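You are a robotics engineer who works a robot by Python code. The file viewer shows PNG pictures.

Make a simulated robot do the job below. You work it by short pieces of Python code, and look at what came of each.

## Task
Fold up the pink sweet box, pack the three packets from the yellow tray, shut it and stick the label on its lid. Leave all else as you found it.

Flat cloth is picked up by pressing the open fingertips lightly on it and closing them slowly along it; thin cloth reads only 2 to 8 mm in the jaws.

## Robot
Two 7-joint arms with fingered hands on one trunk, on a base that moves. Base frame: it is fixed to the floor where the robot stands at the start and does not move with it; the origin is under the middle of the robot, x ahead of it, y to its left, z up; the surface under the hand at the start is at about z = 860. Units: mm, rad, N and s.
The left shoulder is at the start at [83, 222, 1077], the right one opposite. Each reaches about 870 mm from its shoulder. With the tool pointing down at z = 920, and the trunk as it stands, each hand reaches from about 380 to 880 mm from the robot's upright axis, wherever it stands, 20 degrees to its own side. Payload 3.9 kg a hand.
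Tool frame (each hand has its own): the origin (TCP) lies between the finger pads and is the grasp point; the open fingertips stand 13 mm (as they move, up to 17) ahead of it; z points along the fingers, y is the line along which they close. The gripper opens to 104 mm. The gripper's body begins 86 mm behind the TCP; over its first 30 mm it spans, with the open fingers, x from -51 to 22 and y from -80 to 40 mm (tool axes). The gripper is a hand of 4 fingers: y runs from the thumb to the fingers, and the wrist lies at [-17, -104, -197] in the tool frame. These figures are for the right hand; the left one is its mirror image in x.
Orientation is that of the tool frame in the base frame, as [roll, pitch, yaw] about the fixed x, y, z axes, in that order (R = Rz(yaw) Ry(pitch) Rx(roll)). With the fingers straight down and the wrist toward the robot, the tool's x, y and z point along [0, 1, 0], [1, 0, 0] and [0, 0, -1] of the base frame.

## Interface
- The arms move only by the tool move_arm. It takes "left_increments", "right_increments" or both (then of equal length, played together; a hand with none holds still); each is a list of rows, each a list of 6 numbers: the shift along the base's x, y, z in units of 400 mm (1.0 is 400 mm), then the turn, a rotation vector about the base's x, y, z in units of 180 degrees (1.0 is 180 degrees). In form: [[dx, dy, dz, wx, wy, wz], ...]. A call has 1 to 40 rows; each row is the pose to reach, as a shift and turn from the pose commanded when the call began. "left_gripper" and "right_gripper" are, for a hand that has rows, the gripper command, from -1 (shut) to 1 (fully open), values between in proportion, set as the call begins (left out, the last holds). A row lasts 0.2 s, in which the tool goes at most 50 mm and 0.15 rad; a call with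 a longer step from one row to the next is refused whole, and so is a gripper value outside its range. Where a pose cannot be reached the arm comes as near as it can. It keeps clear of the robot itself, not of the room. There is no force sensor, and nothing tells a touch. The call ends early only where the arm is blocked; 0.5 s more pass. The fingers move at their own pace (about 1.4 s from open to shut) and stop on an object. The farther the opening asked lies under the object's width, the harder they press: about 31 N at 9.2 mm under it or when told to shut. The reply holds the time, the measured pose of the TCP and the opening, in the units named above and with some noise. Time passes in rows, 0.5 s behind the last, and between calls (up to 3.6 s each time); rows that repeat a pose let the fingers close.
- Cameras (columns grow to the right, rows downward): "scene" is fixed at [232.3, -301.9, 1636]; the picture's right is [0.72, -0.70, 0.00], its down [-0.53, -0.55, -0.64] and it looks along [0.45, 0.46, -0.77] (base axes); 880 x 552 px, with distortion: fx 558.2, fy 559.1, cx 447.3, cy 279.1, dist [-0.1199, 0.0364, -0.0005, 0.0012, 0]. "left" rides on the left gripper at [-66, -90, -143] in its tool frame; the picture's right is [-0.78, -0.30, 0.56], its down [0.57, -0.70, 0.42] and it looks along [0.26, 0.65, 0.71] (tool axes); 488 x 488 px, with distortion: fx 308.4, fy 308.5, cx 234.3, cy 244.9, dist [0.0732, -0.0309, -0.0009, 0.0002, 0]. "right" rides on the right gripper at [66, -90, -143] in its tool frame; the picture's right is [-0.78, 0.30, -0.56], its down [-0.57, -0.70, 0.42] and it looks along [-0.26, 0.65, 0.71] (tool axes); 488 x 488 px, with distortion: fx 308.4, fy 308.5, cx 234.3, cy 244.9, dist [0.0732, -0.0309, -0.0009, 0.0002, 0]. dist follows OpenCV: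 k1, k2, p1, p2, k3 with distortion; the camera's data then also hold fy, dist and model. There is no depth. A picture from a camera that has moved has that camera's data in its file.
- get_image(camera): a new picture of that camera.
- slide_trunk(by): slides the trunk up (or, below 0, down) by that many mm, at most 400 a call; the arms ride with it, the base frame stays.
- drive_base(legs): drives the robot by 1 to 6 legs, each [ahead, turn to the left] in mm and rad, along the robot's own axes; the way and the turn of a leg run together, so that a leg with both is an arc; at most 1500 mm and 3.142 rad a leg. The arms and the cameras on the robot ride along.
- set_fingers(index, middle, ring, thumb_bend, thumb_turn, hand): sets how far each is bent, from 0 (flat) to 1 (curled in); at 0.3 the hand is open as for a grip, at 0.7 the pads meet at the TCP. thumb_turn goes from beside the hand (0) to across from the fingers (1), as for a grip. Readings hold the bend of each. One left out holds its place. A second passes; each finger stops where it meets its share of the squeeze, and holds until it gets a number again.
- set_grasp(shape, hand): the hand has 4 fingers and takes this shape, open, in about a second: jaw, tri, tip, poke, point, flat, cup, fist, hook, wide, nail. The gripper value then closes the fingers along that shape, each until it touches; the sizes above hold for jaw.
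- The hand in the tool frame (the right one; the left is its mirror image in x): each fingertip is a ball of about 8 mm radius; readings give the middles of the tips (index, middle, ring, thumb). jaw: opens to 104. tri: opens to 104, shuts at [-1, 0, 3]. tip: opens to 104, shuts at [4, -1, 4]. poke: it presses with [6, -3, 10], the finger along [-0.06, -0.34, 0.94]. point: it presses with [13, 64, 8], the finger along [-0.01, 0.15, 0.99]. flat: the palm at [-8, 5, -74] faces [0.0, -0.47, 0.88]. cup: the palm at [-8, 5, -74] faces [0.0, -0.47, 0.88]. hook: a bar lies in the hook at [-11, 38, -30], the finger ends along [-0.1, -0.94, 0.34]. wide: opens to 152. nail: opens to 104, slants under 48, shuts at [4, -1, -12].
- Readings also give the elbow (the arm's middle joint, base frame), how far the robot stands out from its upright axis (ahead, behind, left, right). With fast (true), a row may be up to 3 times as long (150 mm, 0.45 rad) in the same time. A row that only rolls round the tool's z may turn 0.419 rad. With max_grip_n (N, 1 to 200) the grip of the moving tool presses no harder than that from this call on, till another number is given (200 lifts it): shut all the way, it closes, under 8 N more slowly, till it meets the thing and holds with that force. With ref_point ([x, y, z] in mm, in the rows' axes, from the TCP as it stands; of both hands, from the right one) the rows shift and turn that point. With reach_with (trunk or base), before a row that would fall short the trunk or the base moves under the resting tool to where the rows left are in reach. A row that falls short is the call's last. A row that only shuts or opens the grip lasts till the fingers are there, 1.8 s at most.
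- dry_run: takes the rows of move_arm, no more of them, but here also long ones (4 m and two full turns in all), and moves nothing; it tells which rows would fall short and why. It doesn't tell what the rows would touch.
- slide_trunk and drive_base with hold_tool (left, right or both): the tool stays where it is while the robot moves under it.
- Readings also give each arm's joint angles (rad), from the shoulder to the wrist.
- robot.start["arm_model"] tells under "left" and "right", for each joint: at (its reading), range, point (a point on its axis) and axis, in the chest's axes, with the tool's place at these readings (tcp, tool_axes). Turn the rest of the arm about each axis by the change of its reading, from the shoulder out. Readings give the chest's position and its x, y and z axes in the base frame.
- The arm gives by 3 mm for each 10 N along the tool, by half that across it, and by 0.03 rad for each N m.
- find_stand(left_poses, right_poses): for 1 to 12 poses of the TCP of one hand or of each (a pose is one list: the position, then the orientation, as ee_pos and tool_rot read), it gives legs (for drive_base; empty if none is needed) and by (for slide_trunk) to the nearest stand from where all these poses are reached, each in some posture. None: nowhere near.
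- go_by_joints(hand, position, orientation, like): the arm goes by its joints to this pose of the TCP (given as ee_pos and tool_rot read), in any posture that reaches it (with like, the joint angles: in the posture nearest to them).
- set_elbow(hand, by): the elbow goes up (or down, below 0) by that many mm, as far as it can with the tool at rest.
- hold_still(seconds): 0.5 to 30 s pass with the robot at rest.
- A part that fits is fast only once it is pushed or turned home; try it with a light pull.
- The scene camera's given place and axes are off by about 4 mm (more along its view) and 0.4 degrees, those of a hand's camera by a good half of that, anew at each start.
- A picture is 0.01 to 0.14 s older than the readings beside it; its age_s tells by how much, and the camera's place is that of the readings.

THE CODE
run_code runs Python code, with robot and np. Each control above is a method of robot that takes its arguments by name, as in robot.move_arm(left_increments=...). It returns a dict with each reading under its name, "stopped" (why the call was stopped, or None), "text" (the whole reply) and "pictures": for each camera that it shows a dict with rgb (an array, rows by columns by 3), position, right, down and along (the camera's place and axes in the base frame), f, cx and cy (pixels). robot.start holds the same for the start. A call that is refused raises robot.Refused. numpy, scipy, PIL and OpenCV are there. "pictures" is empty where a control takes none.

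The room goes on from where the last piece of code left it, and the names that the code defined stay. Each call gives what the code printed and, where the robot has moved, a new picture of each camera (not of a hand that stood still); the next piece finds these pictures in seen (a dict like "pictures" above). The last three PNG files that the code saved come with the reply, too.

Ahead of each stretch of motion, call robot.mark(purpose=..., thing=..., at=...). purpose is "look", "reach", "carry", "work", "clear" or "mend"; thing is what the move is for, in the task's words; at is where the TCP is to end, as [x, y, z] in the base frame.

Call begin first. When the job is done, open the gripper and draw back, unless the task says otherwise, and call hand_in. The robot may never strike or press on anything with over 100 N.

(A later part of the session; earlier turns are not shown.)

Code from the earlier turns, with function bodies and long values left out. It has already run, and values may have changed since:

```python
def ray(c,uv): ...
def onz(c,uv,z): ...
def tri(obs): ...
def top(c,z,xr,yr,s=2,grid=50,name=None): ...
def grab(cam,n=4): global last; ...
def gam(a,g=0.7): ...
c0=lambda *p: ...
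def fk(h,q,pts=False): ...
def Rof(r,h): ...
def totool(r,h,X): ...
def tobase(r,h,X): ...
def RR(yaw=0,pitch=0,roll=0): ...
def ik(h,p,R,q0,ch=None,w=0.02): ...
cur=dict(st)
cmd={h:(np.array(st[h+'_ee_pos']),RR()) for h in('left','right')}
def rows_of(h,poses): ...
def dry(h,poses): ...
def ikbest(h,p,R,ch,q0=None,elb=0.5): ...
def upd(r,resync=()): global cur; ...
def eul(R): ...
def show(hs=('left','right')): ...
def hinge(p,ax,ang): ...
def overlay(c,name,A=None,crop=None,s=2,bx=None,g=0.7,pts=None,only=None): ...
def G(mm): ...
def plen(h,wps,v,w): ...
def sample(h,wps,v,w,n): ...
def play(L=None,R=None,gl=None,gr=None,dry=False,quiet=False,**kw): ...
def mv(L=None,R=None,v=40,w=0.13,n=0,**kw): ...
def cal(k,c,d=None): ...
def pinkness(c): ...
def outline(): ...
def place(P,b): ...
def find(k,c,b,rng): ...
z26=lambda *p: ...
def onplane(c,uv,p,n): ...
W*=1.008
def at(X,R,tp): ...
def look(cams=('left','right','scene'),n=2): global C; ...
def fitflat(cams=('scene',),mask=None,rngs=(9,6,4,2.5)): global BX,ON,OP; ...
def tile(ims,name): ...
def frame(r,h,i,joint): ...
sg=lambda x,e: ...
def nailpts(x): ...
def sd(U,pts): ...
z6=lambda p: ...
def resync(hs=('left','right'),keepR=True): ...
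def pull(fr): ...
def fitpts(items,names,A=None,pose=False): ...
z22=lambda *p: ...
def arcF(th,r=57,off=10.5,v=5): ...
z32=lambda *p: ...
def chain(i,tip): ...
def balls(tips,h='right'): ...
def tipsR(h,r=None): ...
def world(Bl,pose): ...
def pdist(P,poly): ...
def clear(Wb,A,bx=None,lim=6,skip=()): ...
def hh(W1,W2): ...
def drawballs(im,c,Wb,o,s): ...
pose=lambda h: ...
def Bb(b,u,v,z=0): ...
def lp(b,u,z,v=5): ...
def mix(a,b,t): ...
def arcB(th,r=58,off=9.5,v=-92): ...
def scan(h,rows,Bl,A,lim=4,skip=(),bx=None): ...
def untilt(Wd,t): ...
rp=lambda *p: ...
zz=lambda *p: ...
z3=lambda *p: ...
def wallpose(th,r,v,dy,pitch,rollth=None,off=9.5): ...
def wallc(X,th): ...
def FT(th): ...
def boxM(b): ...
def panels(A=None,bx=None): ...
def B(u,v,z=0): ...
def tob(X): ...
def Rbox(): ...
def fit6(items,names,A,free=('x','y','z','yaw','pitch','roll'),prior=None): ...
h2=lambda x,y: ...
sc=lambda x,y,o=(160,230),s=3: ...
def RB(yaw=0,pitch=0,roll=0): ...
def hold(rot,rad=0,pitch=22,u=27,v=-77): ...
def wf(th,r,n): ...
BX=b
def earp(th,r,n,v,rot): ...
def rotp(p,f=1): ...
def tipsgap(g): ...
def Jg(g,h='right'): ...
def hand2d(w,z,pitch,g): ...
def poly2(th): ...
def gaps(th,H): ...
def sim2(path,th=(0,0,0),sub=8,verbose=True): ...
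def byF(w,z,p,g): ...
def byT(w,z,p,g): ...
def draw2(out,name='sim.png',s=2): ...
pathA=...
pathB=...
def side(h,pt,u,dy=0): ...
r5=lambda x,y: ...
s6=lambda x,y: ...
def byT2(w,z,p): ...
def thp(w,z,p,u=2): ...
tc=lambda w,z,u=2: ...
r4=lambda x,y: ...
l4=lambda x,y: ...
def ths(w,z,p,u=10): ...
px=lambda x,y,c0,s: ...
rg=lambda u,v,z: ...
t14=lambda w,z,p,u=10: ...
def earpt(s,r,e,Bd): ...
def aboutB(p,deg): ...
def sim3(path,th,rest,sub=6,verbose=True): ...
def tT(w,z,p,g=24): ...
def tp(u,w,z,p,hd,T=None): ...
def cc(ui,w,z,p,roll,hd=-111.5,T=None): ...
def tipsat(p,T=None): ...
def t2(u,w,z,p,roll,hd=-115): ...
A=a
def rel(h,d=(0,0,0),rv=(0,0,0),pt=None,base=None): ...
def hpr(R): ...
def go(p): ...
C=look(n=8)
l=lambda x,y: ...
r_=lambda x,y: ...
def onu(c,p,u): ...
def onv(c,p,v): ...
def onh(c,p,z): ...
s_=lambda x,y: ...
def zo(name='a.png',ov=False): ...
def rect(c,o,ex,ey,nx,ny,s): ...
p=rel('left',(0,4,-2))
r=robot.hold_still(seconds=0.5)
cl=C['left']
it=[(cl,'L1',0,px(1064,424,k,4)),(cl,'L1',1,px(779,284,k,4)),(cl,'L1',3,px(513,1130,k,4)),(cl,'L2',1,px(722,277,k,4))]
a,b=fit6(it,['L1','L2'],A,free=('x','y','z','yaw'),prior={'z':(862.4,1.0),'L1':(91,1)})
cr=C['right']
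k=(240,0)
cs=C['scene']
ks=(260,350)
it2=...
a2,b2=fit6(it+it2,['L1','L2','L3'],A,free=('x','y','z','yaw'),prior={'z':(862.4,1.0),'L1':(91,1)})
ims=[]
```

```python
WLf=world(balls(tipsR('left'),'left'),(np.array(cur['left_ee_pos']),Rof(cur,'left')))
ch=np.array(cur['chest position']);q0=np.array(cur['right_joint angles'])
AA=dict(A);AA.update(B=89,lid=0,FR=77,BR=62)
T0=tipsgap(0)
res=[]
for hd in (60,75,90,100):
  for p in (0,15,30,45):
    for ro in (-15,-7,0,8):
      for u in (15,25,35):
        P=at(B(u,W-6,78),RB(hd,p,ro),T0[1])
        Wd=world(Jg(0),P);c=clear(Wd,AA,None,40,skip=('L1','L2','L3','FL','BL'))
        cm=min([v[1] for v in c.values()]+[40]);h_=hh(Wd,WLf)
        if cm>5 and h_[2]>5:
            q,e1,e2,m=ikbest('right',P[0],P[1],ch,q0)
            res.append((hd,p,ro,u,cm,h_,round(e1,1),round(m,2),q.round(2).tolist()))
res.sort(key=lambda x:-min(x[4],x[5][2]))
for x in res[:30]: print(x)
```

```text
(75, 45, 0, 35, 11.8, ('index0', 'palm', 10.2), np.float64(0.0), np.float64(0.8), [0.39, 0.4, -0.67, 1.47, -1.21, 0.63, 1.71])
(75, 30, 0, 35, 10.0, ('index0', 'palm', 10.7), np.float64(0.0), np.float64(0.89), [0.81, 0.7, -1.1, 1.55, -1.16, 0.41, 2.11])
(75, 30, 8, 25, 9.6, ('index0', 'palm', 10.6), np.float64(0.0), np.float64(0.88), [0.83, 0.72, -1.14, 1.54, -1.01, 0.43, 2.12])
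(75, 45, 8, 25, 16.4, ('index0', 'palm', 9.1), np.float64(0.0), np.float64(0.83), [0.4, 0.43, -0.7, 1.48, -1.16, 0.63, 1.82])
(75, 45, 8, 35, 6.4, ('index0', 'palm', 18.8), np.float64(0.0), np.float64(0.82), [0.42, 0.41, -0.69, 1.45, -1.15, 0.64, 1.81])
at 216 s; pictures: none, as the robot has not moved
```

```python
res=[]
for hd in (55,65,75,85):
  for p in (10,20,30,40):
    for ro in (-10,-5,0,5,10):
      for u in (20,25,30,35,40):
        P=at(B(u,W-6,78),RB(hd,p,ro),T0[1])
        Wd=world(Jg(0),P);c=clear(Wd,AA,None,40,skip=('L1','L2','L3','FL','BL'))
        k=min(c,key=lambda k:c[k][1]);h_=hh(Wd,WLf)
        res.append((hd,p,ro,u,k,c[k],h_,P))
res.sort(key=lambda x:-min(x[5][1],x[6][2]))
for x in res[:25]:
    P=x[-1];q,e1,e2,m=ikbest('right',P[0],P[1],ch,q0)
    print(x[:-1],q.round(2).tolist(),(tipsat(P,T0)-[0,W,0]).round(0).tolist(),clear(world(Jg(0),P),AA,None,2))
```

```text
(75, 40, 5, 30, 'lid', ('palm', 12.9), ('index0', 'palm', 11.8)) [0.5, 0.51, -0.77, 1.5, -1.2, 0.58, 1.92] [[13.0, -1.0, 80.0], [30.0, -6.0, 78.0], [48.0, -13.0, 79.0], [15.0, -15.0, 70.0]] {'L1': ('middleT', 0.9), 'L2': ('middleT', -3.9), 'L3': ('middleT', -3.9)}
(75, 40, 10, 25, 'lid', ('palm', 11.7), ('index0', 'palm', 12.5)) [0.51, 0.53, -0.81, 1.5, -1.14, 0.58, 1.96] [[8.0, -1.0, 81.0], [25.0, -6.0, 78.0], [43.0, -13.0, 78.0], [10.0, -15.0, 70.0]] {'L1': ('middleT', 0.9), 'L2': ('middleT', -3.9), 'L3': ('middleT', -3.9)}
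(75, 40, 0, 35, 'DL', ('ring2', 11.4), ('index0', 'palm', 11.0)) [0.48, 0.49, -0.75, 1.5, -1.25, 0.58, 1.86] [[18.0, -1.0, 78.0], [35.0, -6.0, 78.0], [53.0, -13.0, 81.0], [21.0, -16.0, 68.0]] {'L1': ('indexT', -0.3), 'L2': ('middleT', -3.9), 'L3': ('middleT', -3.9)}
(85, 40, -5, 35, 'lid', ('palm', 11.6), ('index0', 'palm', 10.2)) [0.52, 0.43, -0.69, 1.39, -1.2, 0.8, 1.65] [[17.0, -4.0, 76.0], [35.0, -6.0, 78.0], [53.0, -10.0, 83.0], [24.0, -18.0, 68.0]] {'L1': ('indexT', -1.2), 'L2': ('indexT', -4.9), 'L3': ('indexT', -4.9)}
(75, 30, 0, 35, 'DL', ('ring1', 10.0), ('index0', 'palm', 10.7)) [0.81, 0.7, -1.1, 1.55, -1.16, 0.41, 2.11] [[18.0, -1.0, 78.0], [35.0, -6.0, 78.0], [53.0, -13.0, 82.0], [21.0, -17.0, 71.0]] {'L1': ('indexT', -0.3), 'L2': ('middleT', -3.9), 'L3': ('middleT', -3.9)}
(85, 40, 0, 30, 'lid', ('palm', 9.9), ('index0', 'palm', 10.7)) [0.53, 0.44, -0.71, 1.38, -1.17, 0.81, 1.73] [[12.0, -4.0, 78.0], [30.0, -6.0, 78.0], [49.0, -10.0, 81.0], [18.0, -18.0, 68.0]] {'L1': ('indexT', 0.3), 'L2': ('middleT', -3.9), 'L3': ('middleT', -3.9)}
(65, 40, 5, 35, 'lid', ('ring1', 10.7), ('thumb0', 'ring0', 9.5)) [0.59, 0.66, -1.0, 1.62, -1.1, 0.21, 2.01] [[19.0, 2.0, 80.0], [35.0, -6.0, 78.0], [51.0, -16.0, 79.0], [19.0, -13.0, 70.0]] {'L1': ('middleT', 0.9), 'L2': ('middleT', -3.9), 'L3': ('middleT', -3.9)}
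(85, 30, 0, 30, 'lid', ('palm', 8.8), ('index0', 'palm', 9.0)) [0.68, 0.54, -0.85, 1.42, -1.25, 0.76, 1.96] [[12.0, -4.0, 78.0], [30.0, -6.0, 78.0], [49.0, -10.0, 82.0], [18.0, -19.0, 71.0]] {'L1': ('indexT', 0.3), 'L2': ('middleT', -3.9), 'L3': ('middleT', -3.9)}
(75, 30, 5, 30, 'lid', ('palm', 8.7), ('index0', 'palm', 12.0)) [0.82, 0.71, -1.12, 1.54, -1.07, 0.43, 2.12] [[13.0, -1.0, 80.0], [30.0, -6.0, 78.0], [48.0, -13.0, 80.0], [15.0, -17.0, 72.0]] {'L1': ('middleT', 0.9), 'L2': ('middleT', -3.9), 'L3': ('middleT', -3.9)}
(85, 40, -10, 40, 'DL', ('ringT', 8.5), ('index0', 'palm', 9.2)) [0.51, 0.42, -0.68, 1.39, -1.22, 0.78, 1.58] [[22.0, -4.0, 75.0], [40.0, -6.0, 78.0], [58.0, -10.0, 84.0], [30.0, -18.0, 67.0]] {'L1': ('indexT', -2.6), 'L2': ('indexT', -6.2), 'L3': ('indexT', -6.2)}
(85, 40, 5, 25, 'lid', ('palm', 8.3), ('index0', 'palm', 11.1)) [0.54, 0.45, -0.73, 1.37, -1.14, 0.82, 1.79] [[7.0, -4.0, 80.0], [25.0, -6.0, 78.0], [44.0, -10.0, 79.0], [12.0, -18.0, 70.0]] {'L1': ('middleT', 0.9), 'L2': ('middleT', -3.9), 'L3': ('middleT', -3.9)}
(75, 30, 10, 20, 'lid', ('palm', 11.9), ('index0', 'palm', 8.1)) [0.84, 0.73, -1.16, 1.55, -0.97, 0.43, 2.12] [[3.0, -1.0, 81.0], [20.0, -6.0, 78.0], [38.0, -13.0, 78.0], [5.0, -17.0, 73.0]] {'L1': ('middleT', 0.9), 'L2': ('middleT', -3.9), 'L3': ('middleT', -3.9)}
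(75, 40, -5, 40, 'DL', ('ring2', 8.1), ('index0', 'palm', 9.5)) [0.47, 0.47, -0.73, 1.5, -1.29, 0.57, 1.8] [[23.0, -1.0, 76.0], [40.0, -6.0, 78.0], [57.0, -13.0, 83.0], [27.0, -16.0, 68.0]] {'L1': ('indexT', -1.9), 'L2': ('middleT', -3.9), 'L3': ('middleT', -3.9)}
(85, 30, -5, 35, 'lid', ('palm', 11.2), ('index0', 'palm', 8.1)) [0.66, 0.54, -0.82, 1.44, -1.31, 0.74, 1.91] [[17.0, -4.0, 76.0], [35.0, -6.0, 78.0], [53.0, -10.0, 83.0], [24.0, -19.0, 70.0]] {'L1': ('indexT', -1.2), 'L2': ('indexT', -4.9), 'L3': ('indexT', -4.9)}
(75, 20, 5, 25, 'lid', ('palm', 9.5), ('index0', 'palm', 7.9)) [1.23, 0.8, -1.55, 1.58, -0.82, 0.31, 2.2] [[8.0, -1.0, 80.0], [25.0, -6.0, 78.0], [43.0, -12.0, 80.0], [10.0, -18.0, 74.0]] {'L1': ('middleT', 0.9), 'L2': ('middleT', -3.9), 'L3': ('middleT', -3.9)}
(75, 40, 5, 35, 'lid', ('palm', 7.9), ('index0', 'palm', 16.6)) [0.5, 0.5, -0.77, 1.48, -1.2, 0.59, 1.91] [[18.0, -1.0, 80.0], [35.0, -6.0, 78.0], [53.0, -13.0, 79.0], [20.0, -15.0, 70.0]] {'L1': ('middleT', 0.9), 'L2': ('middleT', -3.9), 'L3': ('middleT', -3.9)}
(75, 40, 10, 20, 'lid', ('palm', 16.7), ('index0', 'palm', 7.6)) [0.51, 0.54, -0.81, 1.52, -1.14, 0.57, 1.97] [[3.0, -1.0, 81.0], [20.0, -6.0, 78.0], [38.0, -13.0, 78.0], [5.0, -15.0, 70.0]] {'L1': ('middleT', 0.9), 'L2': ('middleT', -3.9), 'L3': ('middleT', -3.9)}
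(85, 20, 0, 30, 'lid', ('palm', 7.6), ('index0', 'palm', 7.7)) [0.9, 0.63, -1.04, 1.44, -1.28, 0.73, 2.17] [[12.0, -4.0, 78.0], [30.0, -6.0, 78.0], [49.0, -9.0, 82.0], [18.0, -20.0, 74.0]] {'L1': ('indexT', 0.3), 'L2': ('middleT', -3.9), 'L3': ('middleT', -3.9)}
(65, 30, 5, 35, 'lid', ('ring1', 7.3), ('thumb0', 'palm', 7.5)) [1.06, 0.82, -1.49, 1.69, -0.7, 0.01, 2.02] [[19.0, 2.0, 80.0], [35.0, -6.0, 78.0], [52.0, -16.0, 80.0], [18.0, -14.0, 72.0]] {'L1': ('middleT', 0.9), 'L2': ('middleT', -3.9), 'L3': ('middleT', -3.9)}
(65, 30, 10, 30, 'lid', ('ring1', 9.0), ('thumb0', 'palm', 7.3)) [1.02, 0.82, -1.44, 1.68, -0.68, 0.07, 2.05] [[14.0, 1.0, 81.0], [30.0, -6.0, 78.0], [47.0, -16.0, 78.0], [13.0, -14.0, 73.0]] {'L1': ('middleT', 0.9), 'L2': ('middleT', -3.9), 'L3': ('middleT', -3.9)}
(65, 40, 0, 40, 'lid', ('ring2', 7.3), ('palm', 'palm', 8.4)) [0.59, 0.65, -0.99, 1.61, -1.18, 0.21, 2.0] [[24.0, 2.0, 78.0], [40.0, -6.0, 78.0], [56.0, -16.0, 81.0], [25.0, -13.0, 68.0]] {'L1': ('indexT', 0.1), 'L2': ('middleT', -3.9), 'L3': ('middleT', -3.9)}
(65, 40, 10, 30, 'lid', ('ring1', 12.3), ('thumb0', 'ring0', 7.3)) [0.59, 0.66, -1.01, 1.62, -1.02, 0.22, 2.02] [[14.0, 1.0, 81.0], [30.0, -6.0, 78.0], [46.0, -16.0, 78.0], [13.0, -12.0, 70.0]] {'L1': ('middleT', 0.9), 'L2': ('middleT', -3.9), 'L3': ('middleT', -3.9)}
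(65, 40, 10, 35, 'lid', ('ring1', 7.3), ('thumb0', 'ring0', 12.1)) [0.59, 0.65, -1.0, 1.6, -1.03, 0.24, 2.02] [[19.0, 1.0, 81.0], [35.0, -6.0, 78.0], [51.0, -16.0, 78.0], [18.0, -12.0, 70.0]] {'L1': ('middleT', 0.9), 'L2': ('middleT', -3.9), 'L3': ('middleT', -3.9)}
(75, 20, 10, 20, 'lid', ('palm', 7.2), ('thumb0', 'palm', 8.3)) [1.19, 0.79, -1.51, 1.56, -0.78, 0.37, 2.21] [[3.0, -1.0, 81.0], [20.0, -6.0, 78.0], [38.0, -12.0, 78.0], [5.0, -18.0, 75.0]] {'L1': ('middleT', 0.9), 'L2': ('middleT', -3.9), 'L3': ('middleT', -3.9)}
(75, 30, -5, 40, 'DL', ('ring2', 7.2), ('index0', 'palm', 9.0)) [0.78, 0.69, -1.05, 1.56, -1.28, 0.41, 2.12] [[23.0, -1.0, 76.0], [40.0, -6.0, 78.0], [58.0, -13.0, 83.0], [26.0, -17.0, 70.0]] {'L1': ('indexT', -1.9), 'L2': ('middleT', -3.9), 'L3': ('middleT', -3.9)}
at 216 s; pictures: none, as the robot has not moved
```

```python
T24=tipsgap(26)
Pp=at(B(30,W-5,82),RB(82,33,2),T24[1])
Wd=world(Jg(26),Pp);print(clear(Wd,AA,None,15),hh(Wd,WLf),(tipsat(Pp,T24)-[0,W,0]).round(0).tolist(),Pp[0])
robot.mark(purpose='reach',thing='pink sweet box: top of the left side wall',at=[float(x) for x in Pp[0].round()])
p1=(np.array([339,-107.5,873.]),cmd['right'][1]);p2=(np.array([338.5,-108,879.]),cmd['right'][1])
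play(R=[p1,p1,p2,p2],gr=26)
look(n=2)
overlay(C['scene'],'a.png',AA,crop=(230,270,550,552),s=4,only=['B','lid','tuck','F','L2'])
overlay(C['right'],'b.png',AA,s=2,only=['B','BR','FR','F','L3'])
```

```text
{'lid': ('palm', 10.4), 'BL': ('middleT', 9.3), 'L1': ('middleT', 4.3), 'L2': ('middleT', 0.2), 'L3': ('middleT', 0.2), 'DL': ('ring1', 13.7)} ('index0', 'palm', 11.4) [[11.0, -2.0, 83.0], [30.0, -5.0, 82.0], [50.0, -10.0, 85.0], [13.0, -40.0, 60.0]] [336.39095853  97.4618916  937.15512742]
t 217.2 stopped None chest [-178.0, -1.1, 1222.3]
right [338.8, -108.3, 879.7] err [ 0.3 -0.3  0.7] [ 0.003 -0.002 -0.001] gap 24.8 jaw q [0.74, 0.93, -0.88, 1.56, -1.57, 1.13, 1.97]
    tips [[7.9, 20.0, 3.4], [-10.8, 20.0, 3.4], [-30.5, 19.2, -0.7], [0.8, -23.2, 1.4]] bend [0.62, 0.61, 0.62, 0.6, 1.0]
    base [[329.5, -89.9, 872.7], [348.0, -87.8, 875.0], [366.9, -85.8, 881.6], [340.5, -131.4, 881.4]]
at 218 s; pictures: scene, right, a.png, b.png
```

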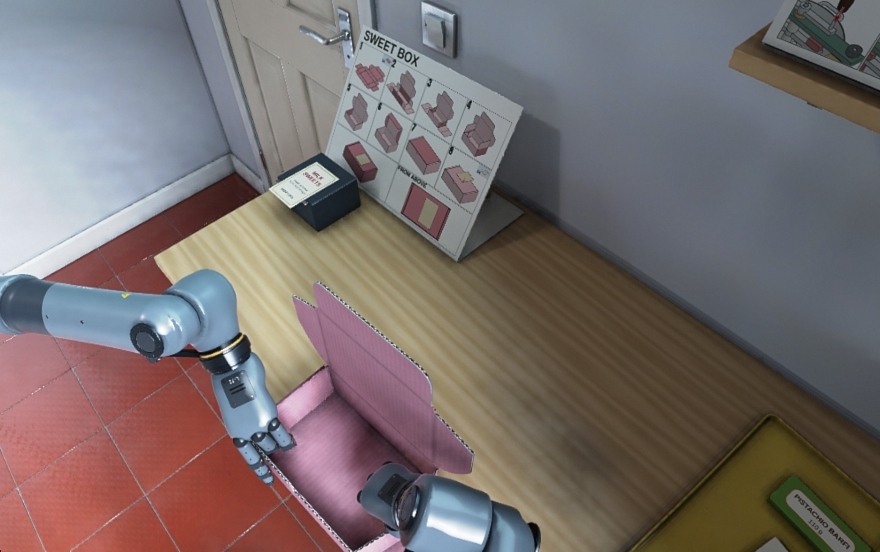

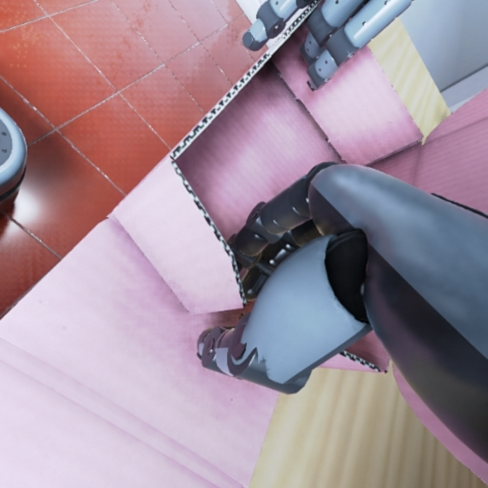

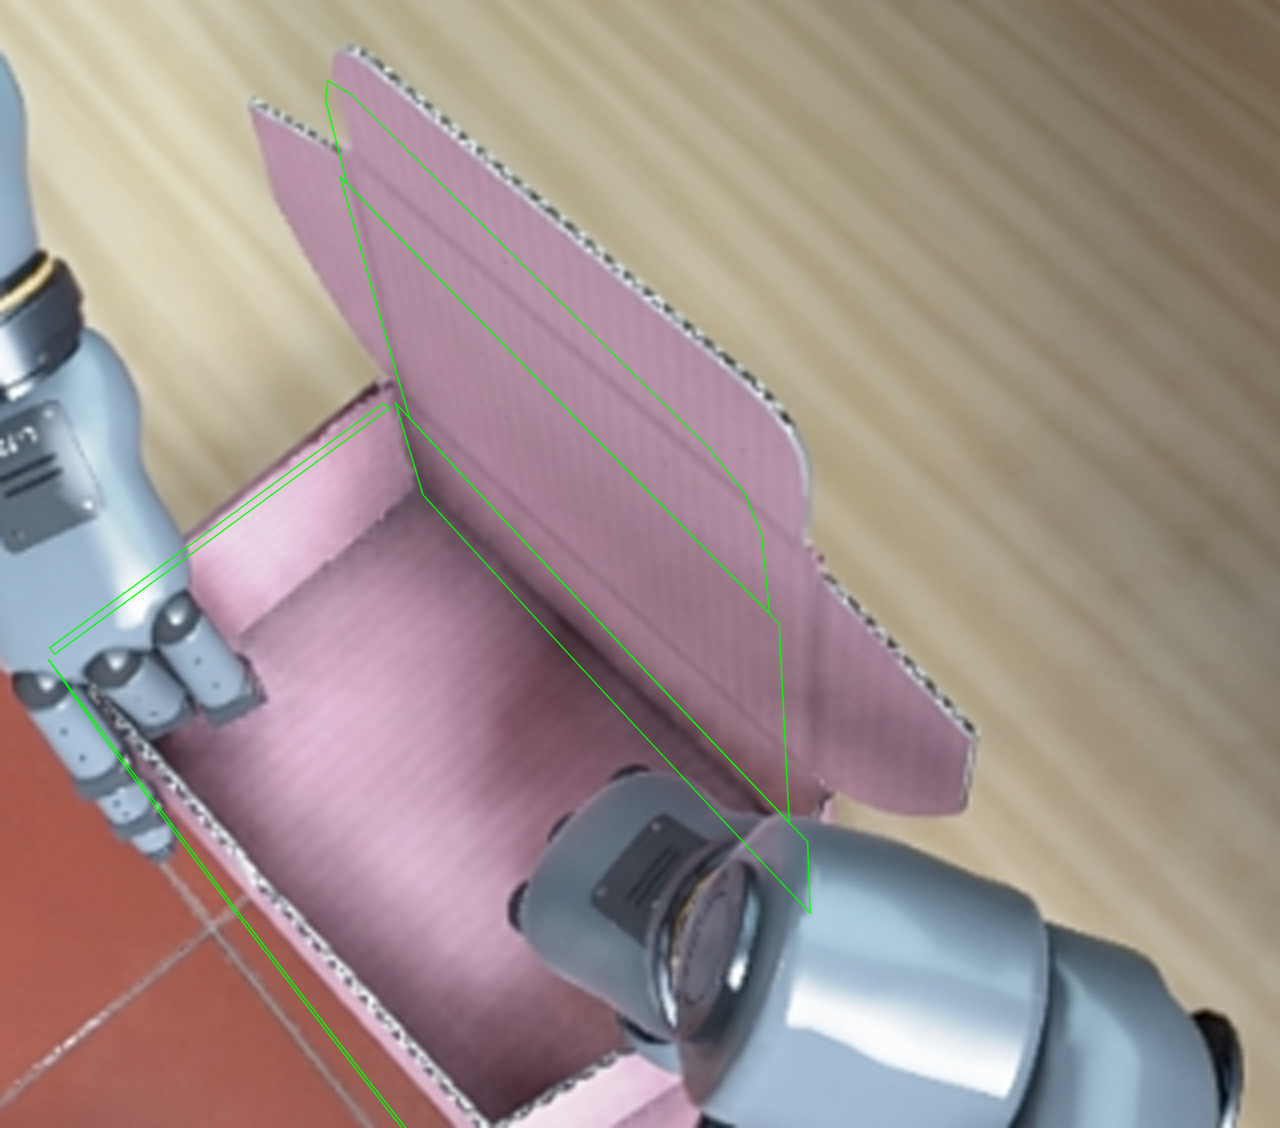

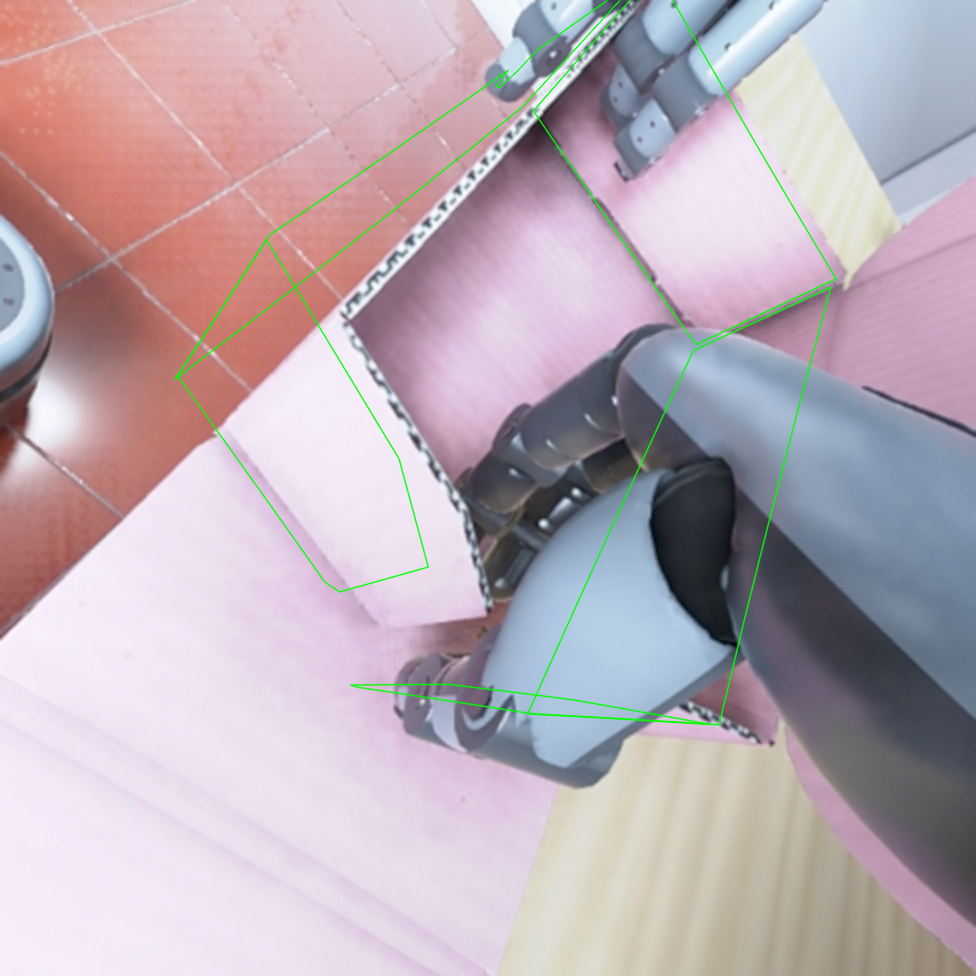

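```python
show(['left'])
overlay(C['left'],'a.png',None,crop=(40,120,340,488),s=4)
cs=C['scene'];ks=(230,270);cr=C['right']
it=[(cs,'DL',5,px(250,101,ks,4)),(cs,'DR',5,px(977,735,ks,4)),(cs,'DR',4,px(965,810,ks,4)),(cs,'B',2,px(390,382,ks,4)),(cs,'B',3,px(832,793,ks,4)),
    (cr,'F',8,px(345,315,(0,0),2)),(cr,'F',0,px(222,432,(0,0),2)),(cr,'B',3,px(773,743,(0,0),2)),(cr,'L3',3,px(846,272,(0,0),2)),(cs,'F',8,px(492,1125,ks,4))]
a,b=fit6(it,['F','B','lid'],AA,free=('x','y','z','yaw'),prior={'z':(862.4,1.0)})
overlay(C['scene'],'b.png',a,bx=b,crop=(230,270,550,552),s=4,only=['B','lid','tuck','F','L2','L3','DL','DR'])
overlay(C['right'],'c.png',a,bx=b,s=2,only=['B','BR','FR','F','L3','R1'])
```

```text
t 217.2 stopped None chest [-178.0, -1.1, 1222.3]
left [269.3, 108.1, 900.9] err [ 1.8 -2.2 -0.5] [0.005 0.01  0.007] gap 66.2 fingers q [0.54, 1.03, -0.71, 2.12, 1.58, -1.22, -0.99]
    tips [[-11.9, 56.1, 3.2], [10.8, -1.9, -1.3], [31.1, 16.1, -1.0], [-0.9, -23.1, 2.7]] bend [0.32, 0.74, 0.65, 0.6, 1.0]
    base [[241.0, 58.4, 895.4], [279.9, 106.6, 903.4], [293.5, 83.2, 905.0], [275.9, 130.3, 898.5]]
{'F': 91.3, 'B': 88.3, 'lid': -1.0} {'x': 328.9, 'y': 7.5, 'z': 865.2, 'yaw': 2.8, 'pitch': 0.0, 'roll': 0.0} res [0.8 0.7 0.6 0.3 1.5 1.6 1.2 0.5 0.9 1.8]
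at 218 s; pictures: a.png, b.png, c.png
```

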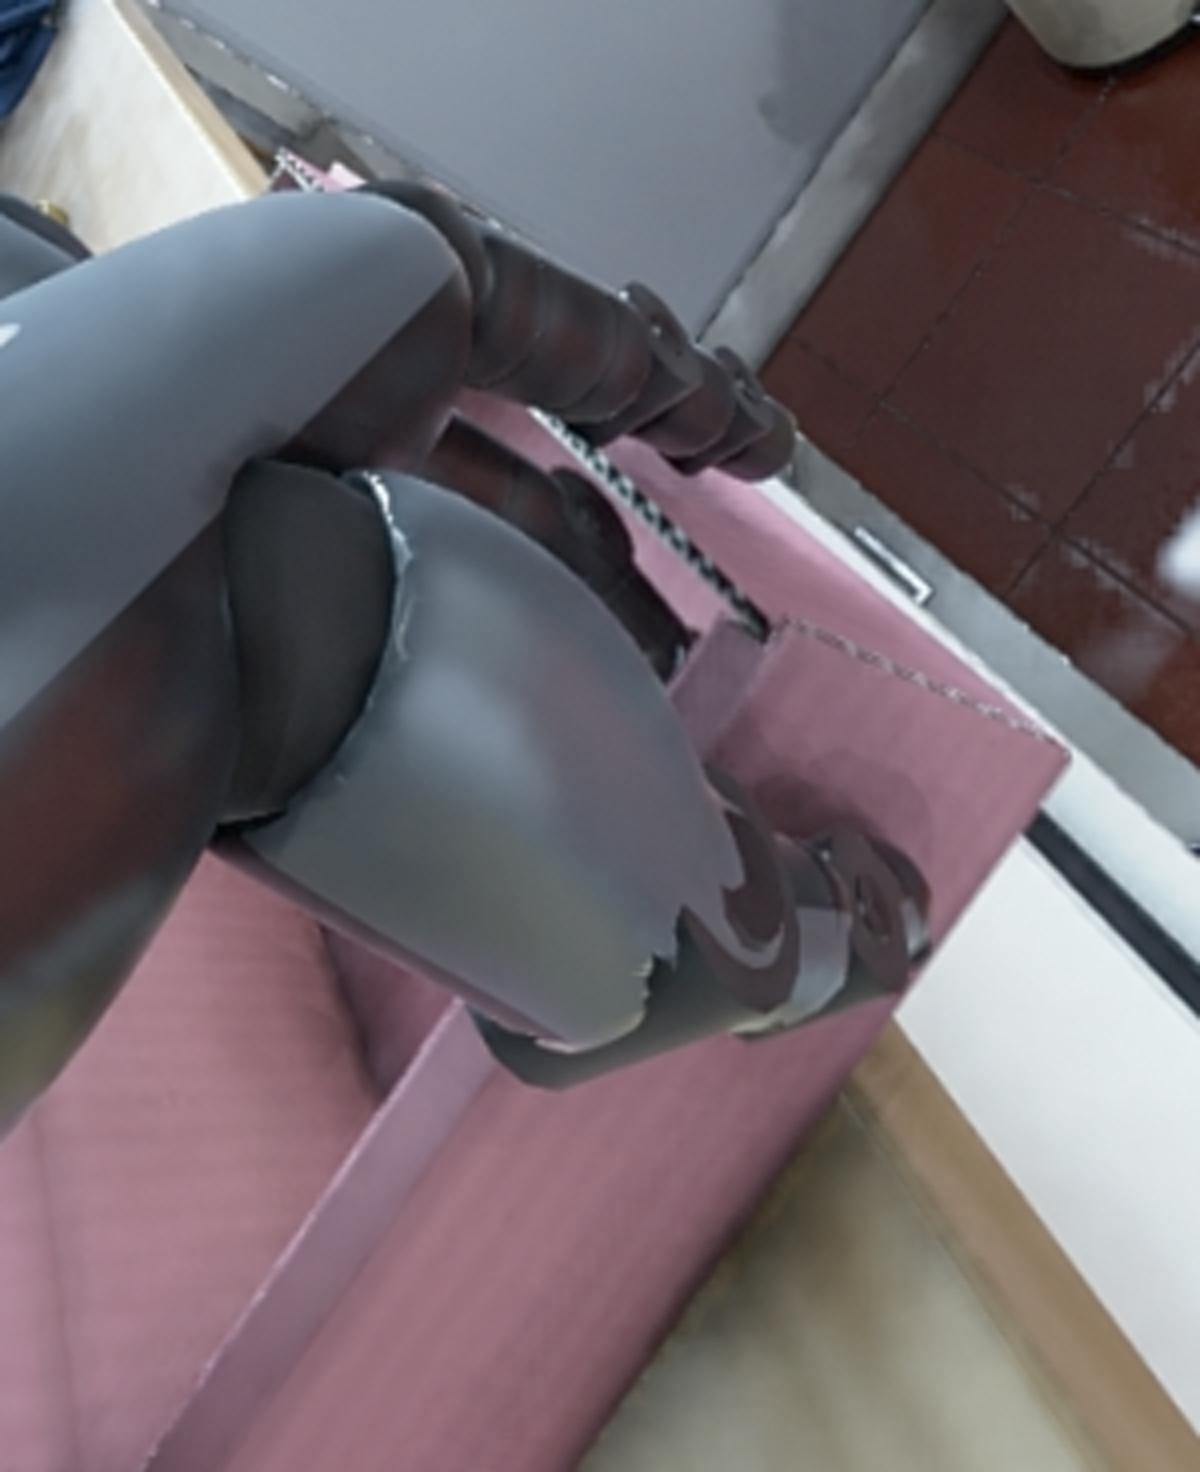

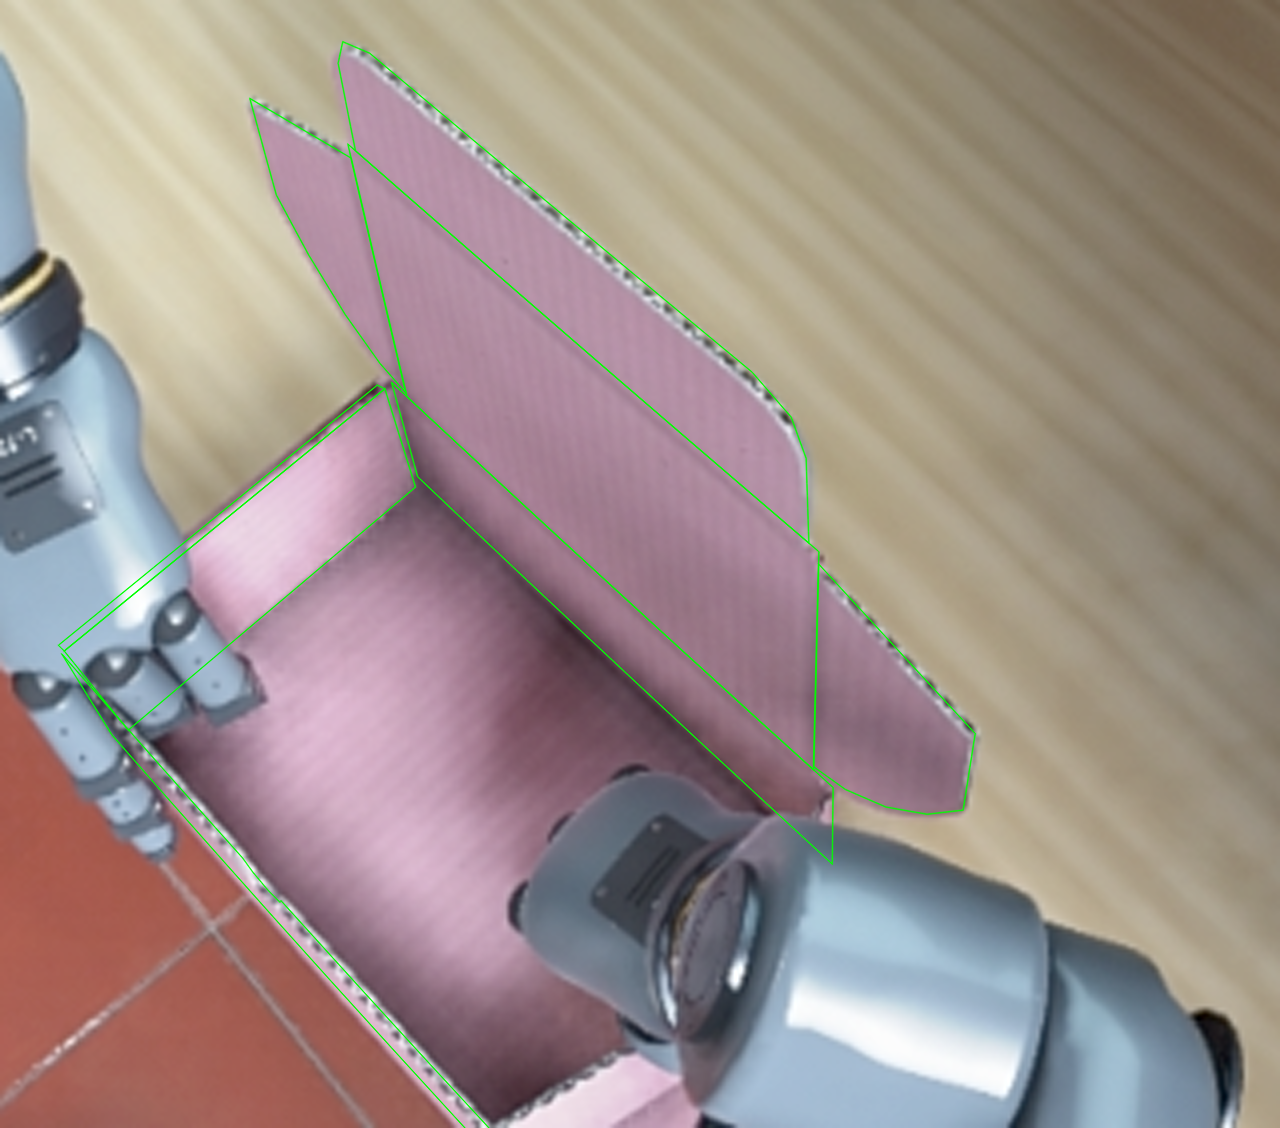

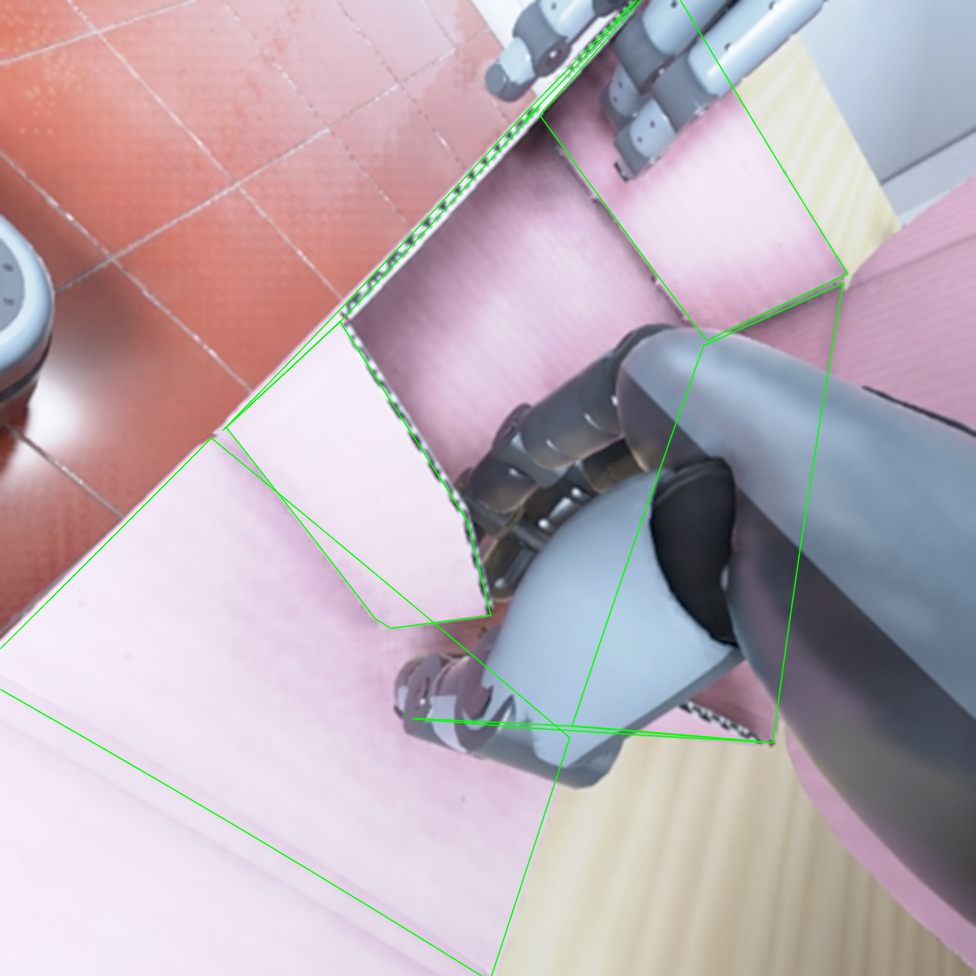

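```python
cl=C['left'];k=(40,120)
itl=[(cl,'L1',0,px(1068,760,k,4)),(cl,'L1',1,px(785,620,k,4)),(cl,'L2',1,px(727,614,k,4))]
a,b=fit6(it+itl,['F','B','lid','L1'],AA,free=('x','y','z','yaw','pitch','roll'),prior={'L1':(91,1)})
a,b=fit6(it+itl,['F','B','lid','L1'],AA,free=('x','y','yaw'),prior={'L1':(91,1)})
BX.update(b);A.update(a);A.update(BR=70,FR=76)
Pp=at(B(30,W-5,82),RB(82,33,2),T24[1])
WLf=world(balls(tipsR('left'),'left'),(np.array(cur['left_ee_pos']),Rof(cur,'left')))
w1=(cmd['right'][0]+[0,2,78],cmd['right'][1])
w2=at(B(24,-30,112),RB(92,8,-3),T24[1])
w3=at(B(28,70,106),RB(84,28,1),T24[1])
w4=at(B(30,W-5,90),RB(82,33,2),T24[1])
rows=sample('right',[w1,w2,w3,w4],40,0.12,11)
scan('right',rows,Jg(26),A,lim=7);print([hh(world(Jg(26),p),WLf) for p in rows[-4:]])
print(play(R=rows,dry=True))
```

```text
{'F': 92.5, 'B': 87.7, 'lid': -1.4, 'L1': 90.2} {'x': 329.8, 'y': 7.9, 'z': 863.7, 'yaw': 2.3, 'pitch': -1.0, 'roll': -0.4} res [1.4 2.1 1.6 1.1 1.5 2.2 1.2 1.2 0.9 1.3 1.5 0.8 0.7]
{'F': 91.4, 'B': 86.3, 'lid': 1.9, 'L1': 89.7} {'x': 329.2, 'y': 9.1, 'z': 862.4, 'yaw': 2.7, 'pitch': 0.0, 'roll': 0.0} res [0.5 1.5 1.2 1.7 2.8 3.  1.7 3.  2.2 1.2 2.6 1.  0.9]
right 0 {'FR': ('thumbT', 5.0), 'BR': ('thumbT', -3.0)}
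[('index2', 'palm', 33.9), ('index1', 'palm', 23.3), ('index1', 'palm', 18.1), ('index0', 'palm', 13.1)]
every row is in reach
True
at 218 s; pictures: scene
```

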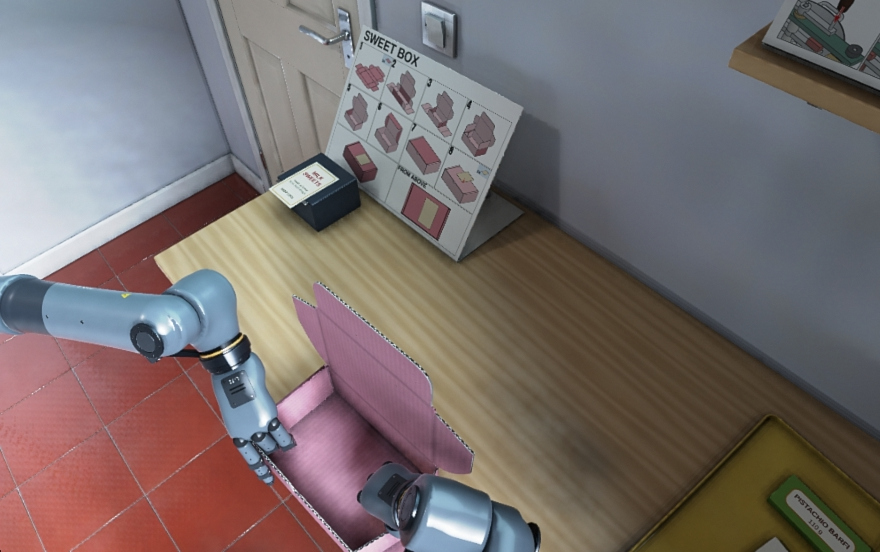

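```python
play(R=rows)
look(n=2)
tips=tobase(cur,'right',cur['right_fingertips'])
print((tob(tips)-[0,W,0]).round(1))
overlay(C['scene'],'a.png',A,crop=(230,270,550,552),s=4,only=['B','lid','F','L2','L3'],pts=tips)
tile([overlay(C['left'],None,A,s=2,only=['L1','L2','F'],pts=tips),overlay(C['right'],None,A,s=2,g=1.2,only=['B','L2','F','L3'],pts=tips)],'b.png')
```

```text
t 220.9 stopped None chest [-177.8, -1.2, 1221.8]
right [340.7, 102.8, 946.3] err [-0.2  1.2  1.1] [ 0.002  0.001 -0.005] gap 24.7 jaw q [0.62, 0.5, -0.75, 1.41, -1.26, 0.83, 1.93]
    tips [[9.4, 21.1, 4.0], [-11.7, 21.4, 3.8], [-31.5, 20.6, 0.4], [-0.1, -21.4, 2.6]] bend [0.6, 0.6, 0.6, 0.61, 1.0]
    base [[333.6, 123.5, 954.8], [354.6, 121.5, 954.4], [374.1, 117.1, 956.1], [338.7, 86.4, 932.4]]
[[  9.7  -1.4  92.4]
 [ 30.6  -4.3  92. ]
 [ 49.9  -9.6  93.7]
 [ 13.1 -38.6  70.1]]
at 221 s; pictures: scene, right, left, a.png, b.png
```

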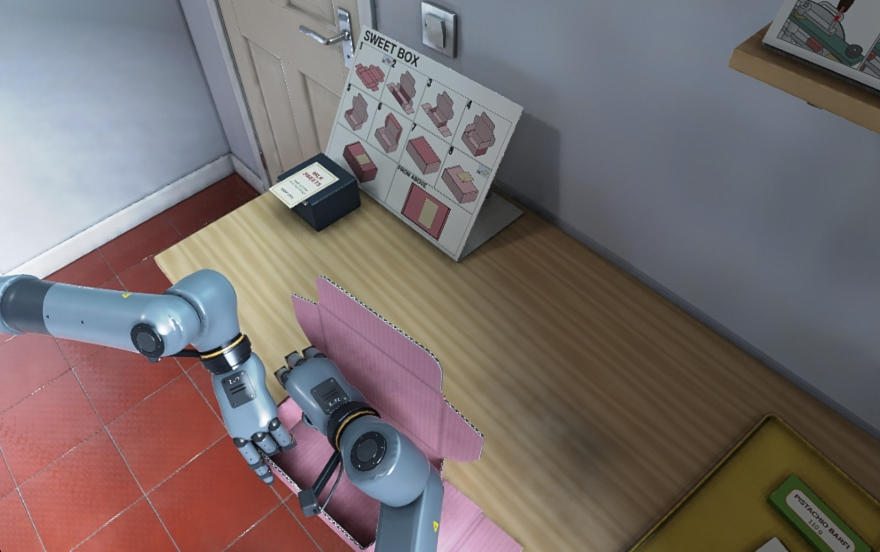

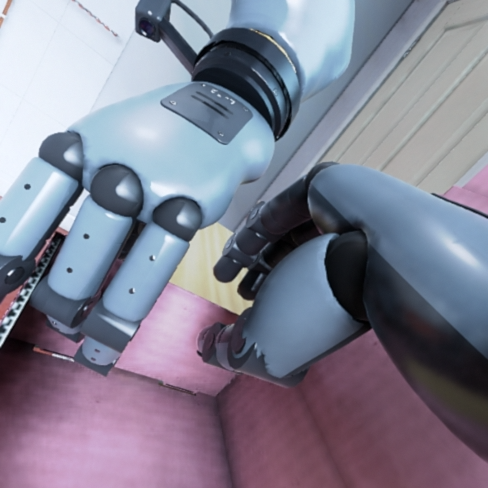

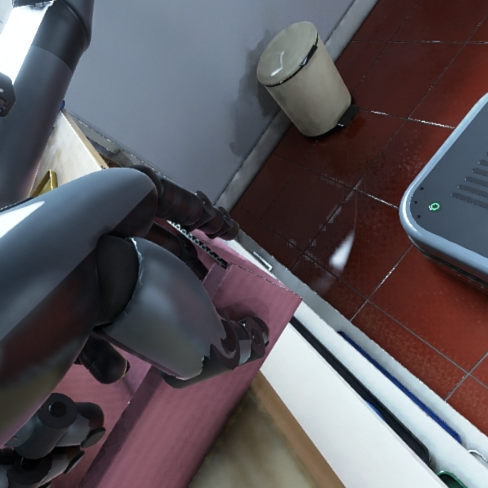

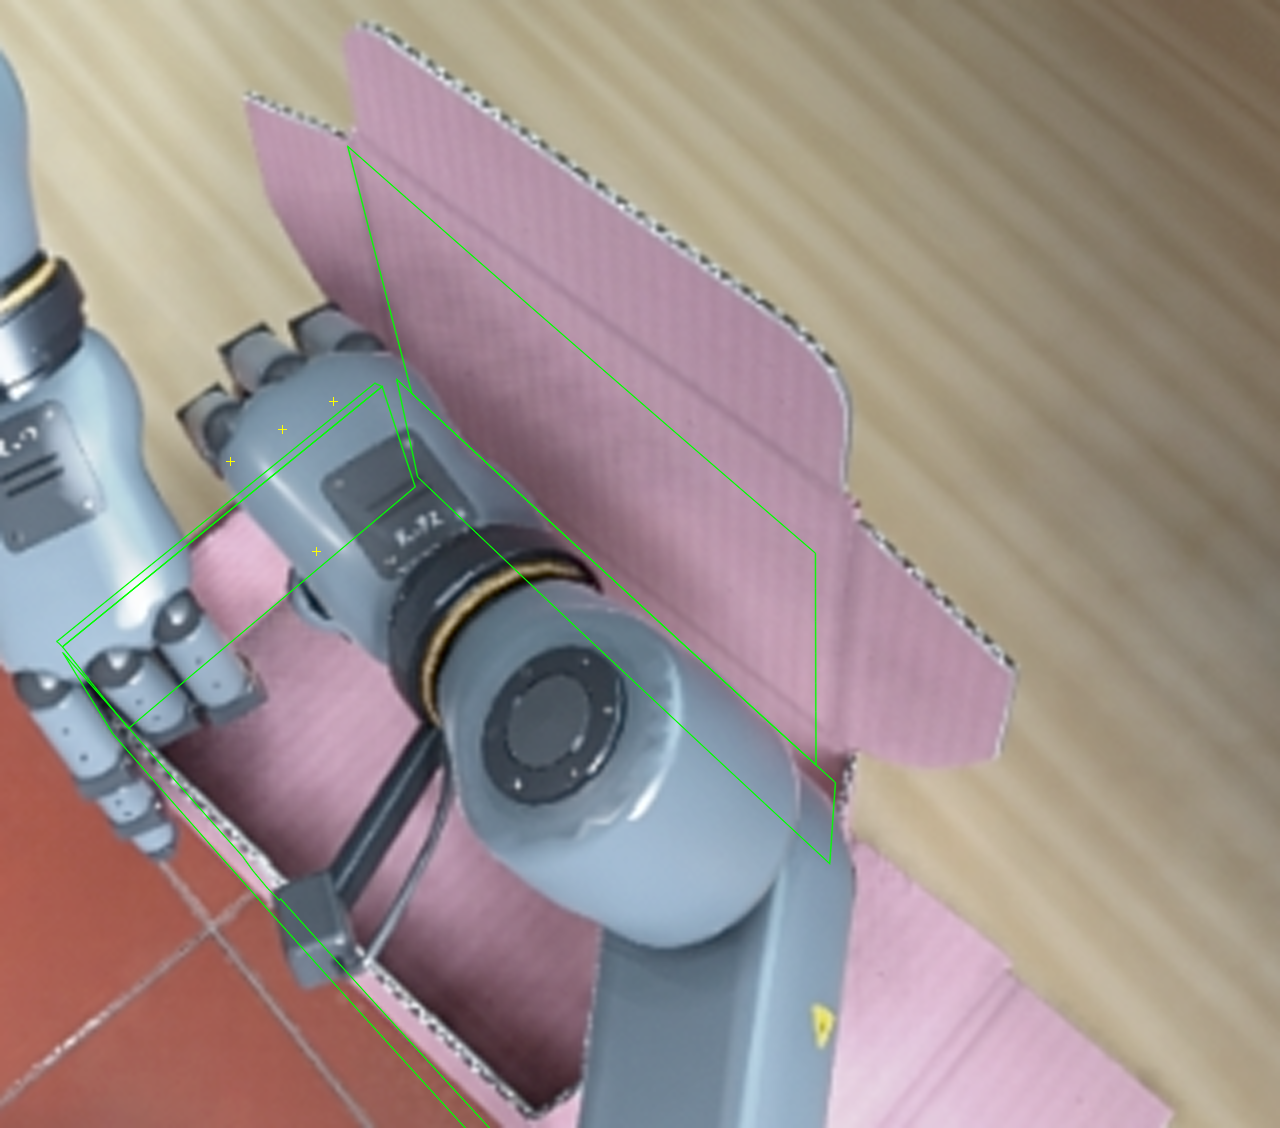

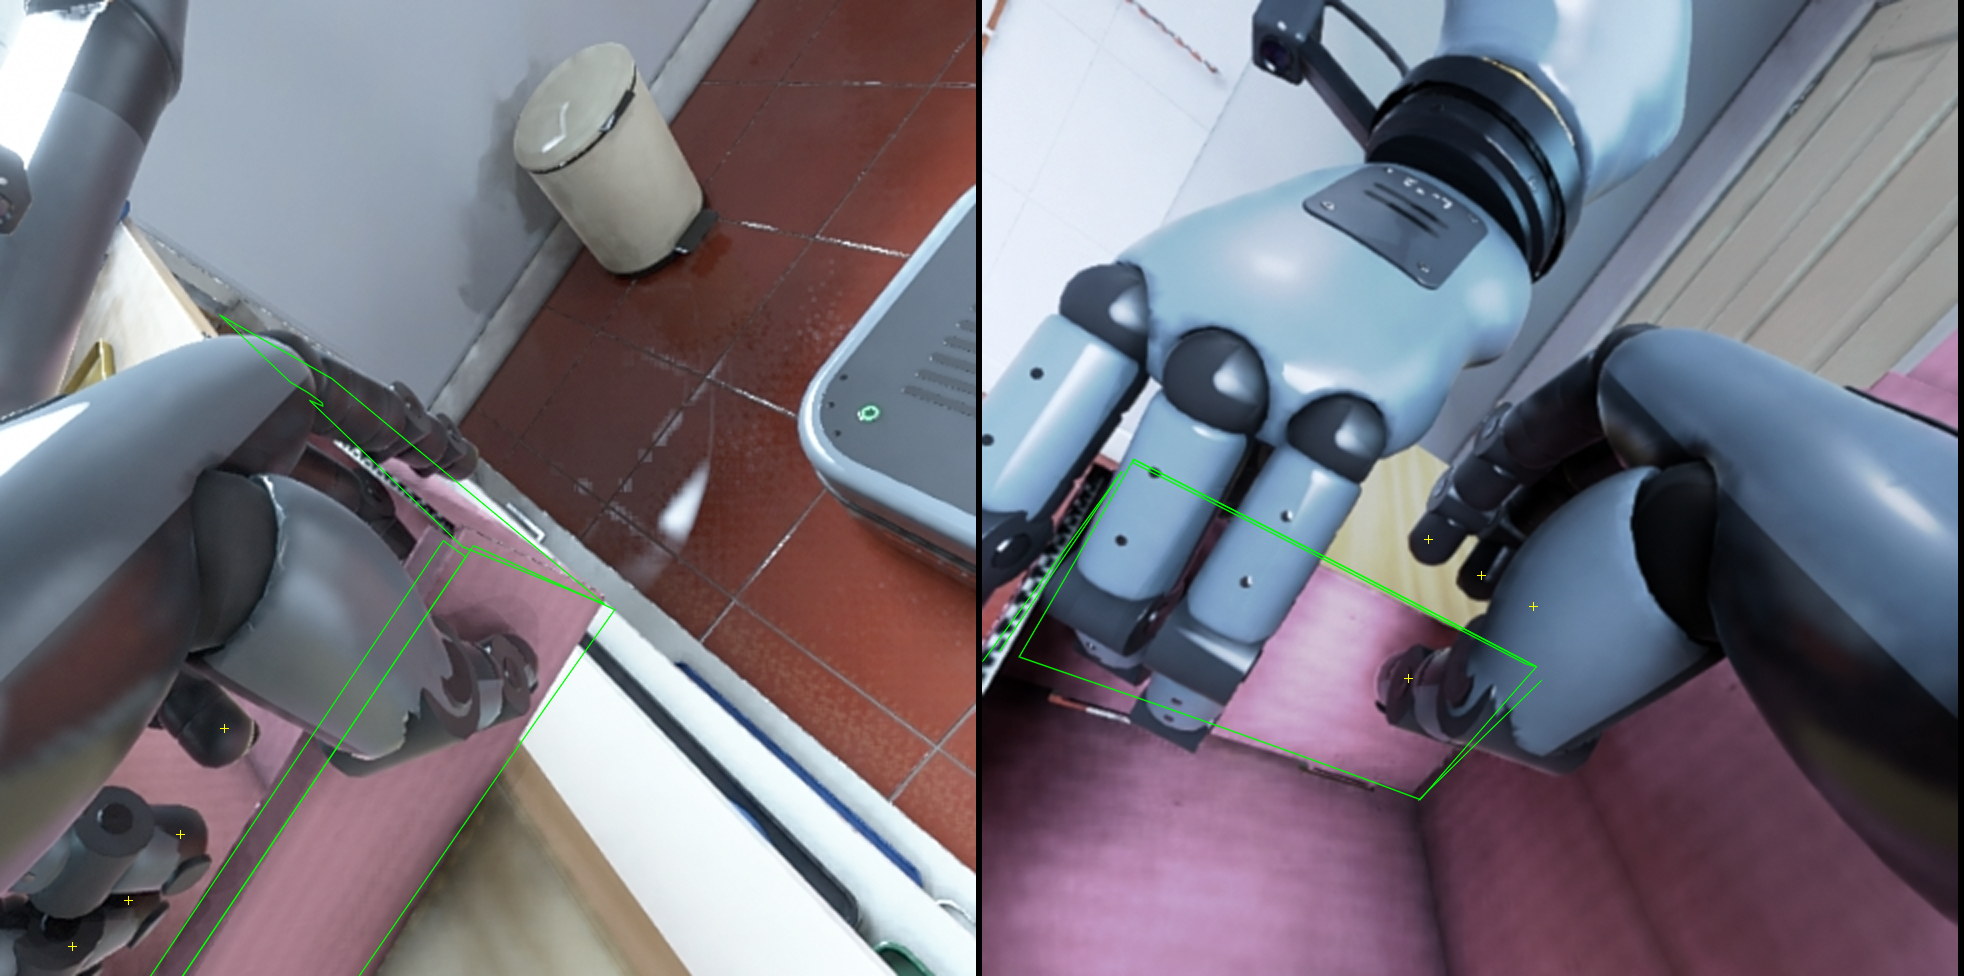

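```python
C['right']=cal('right',grab('right',5))
overlay(C['right'],'a.png',None,crop=(10,260,290,420),s=7,g=0.6)
overlay(C['left'],'b.png',None,crop=(60,230,330,488),s=5,g=0.7)
```

```text
at 221 s; pictures: a.png, b.png
```

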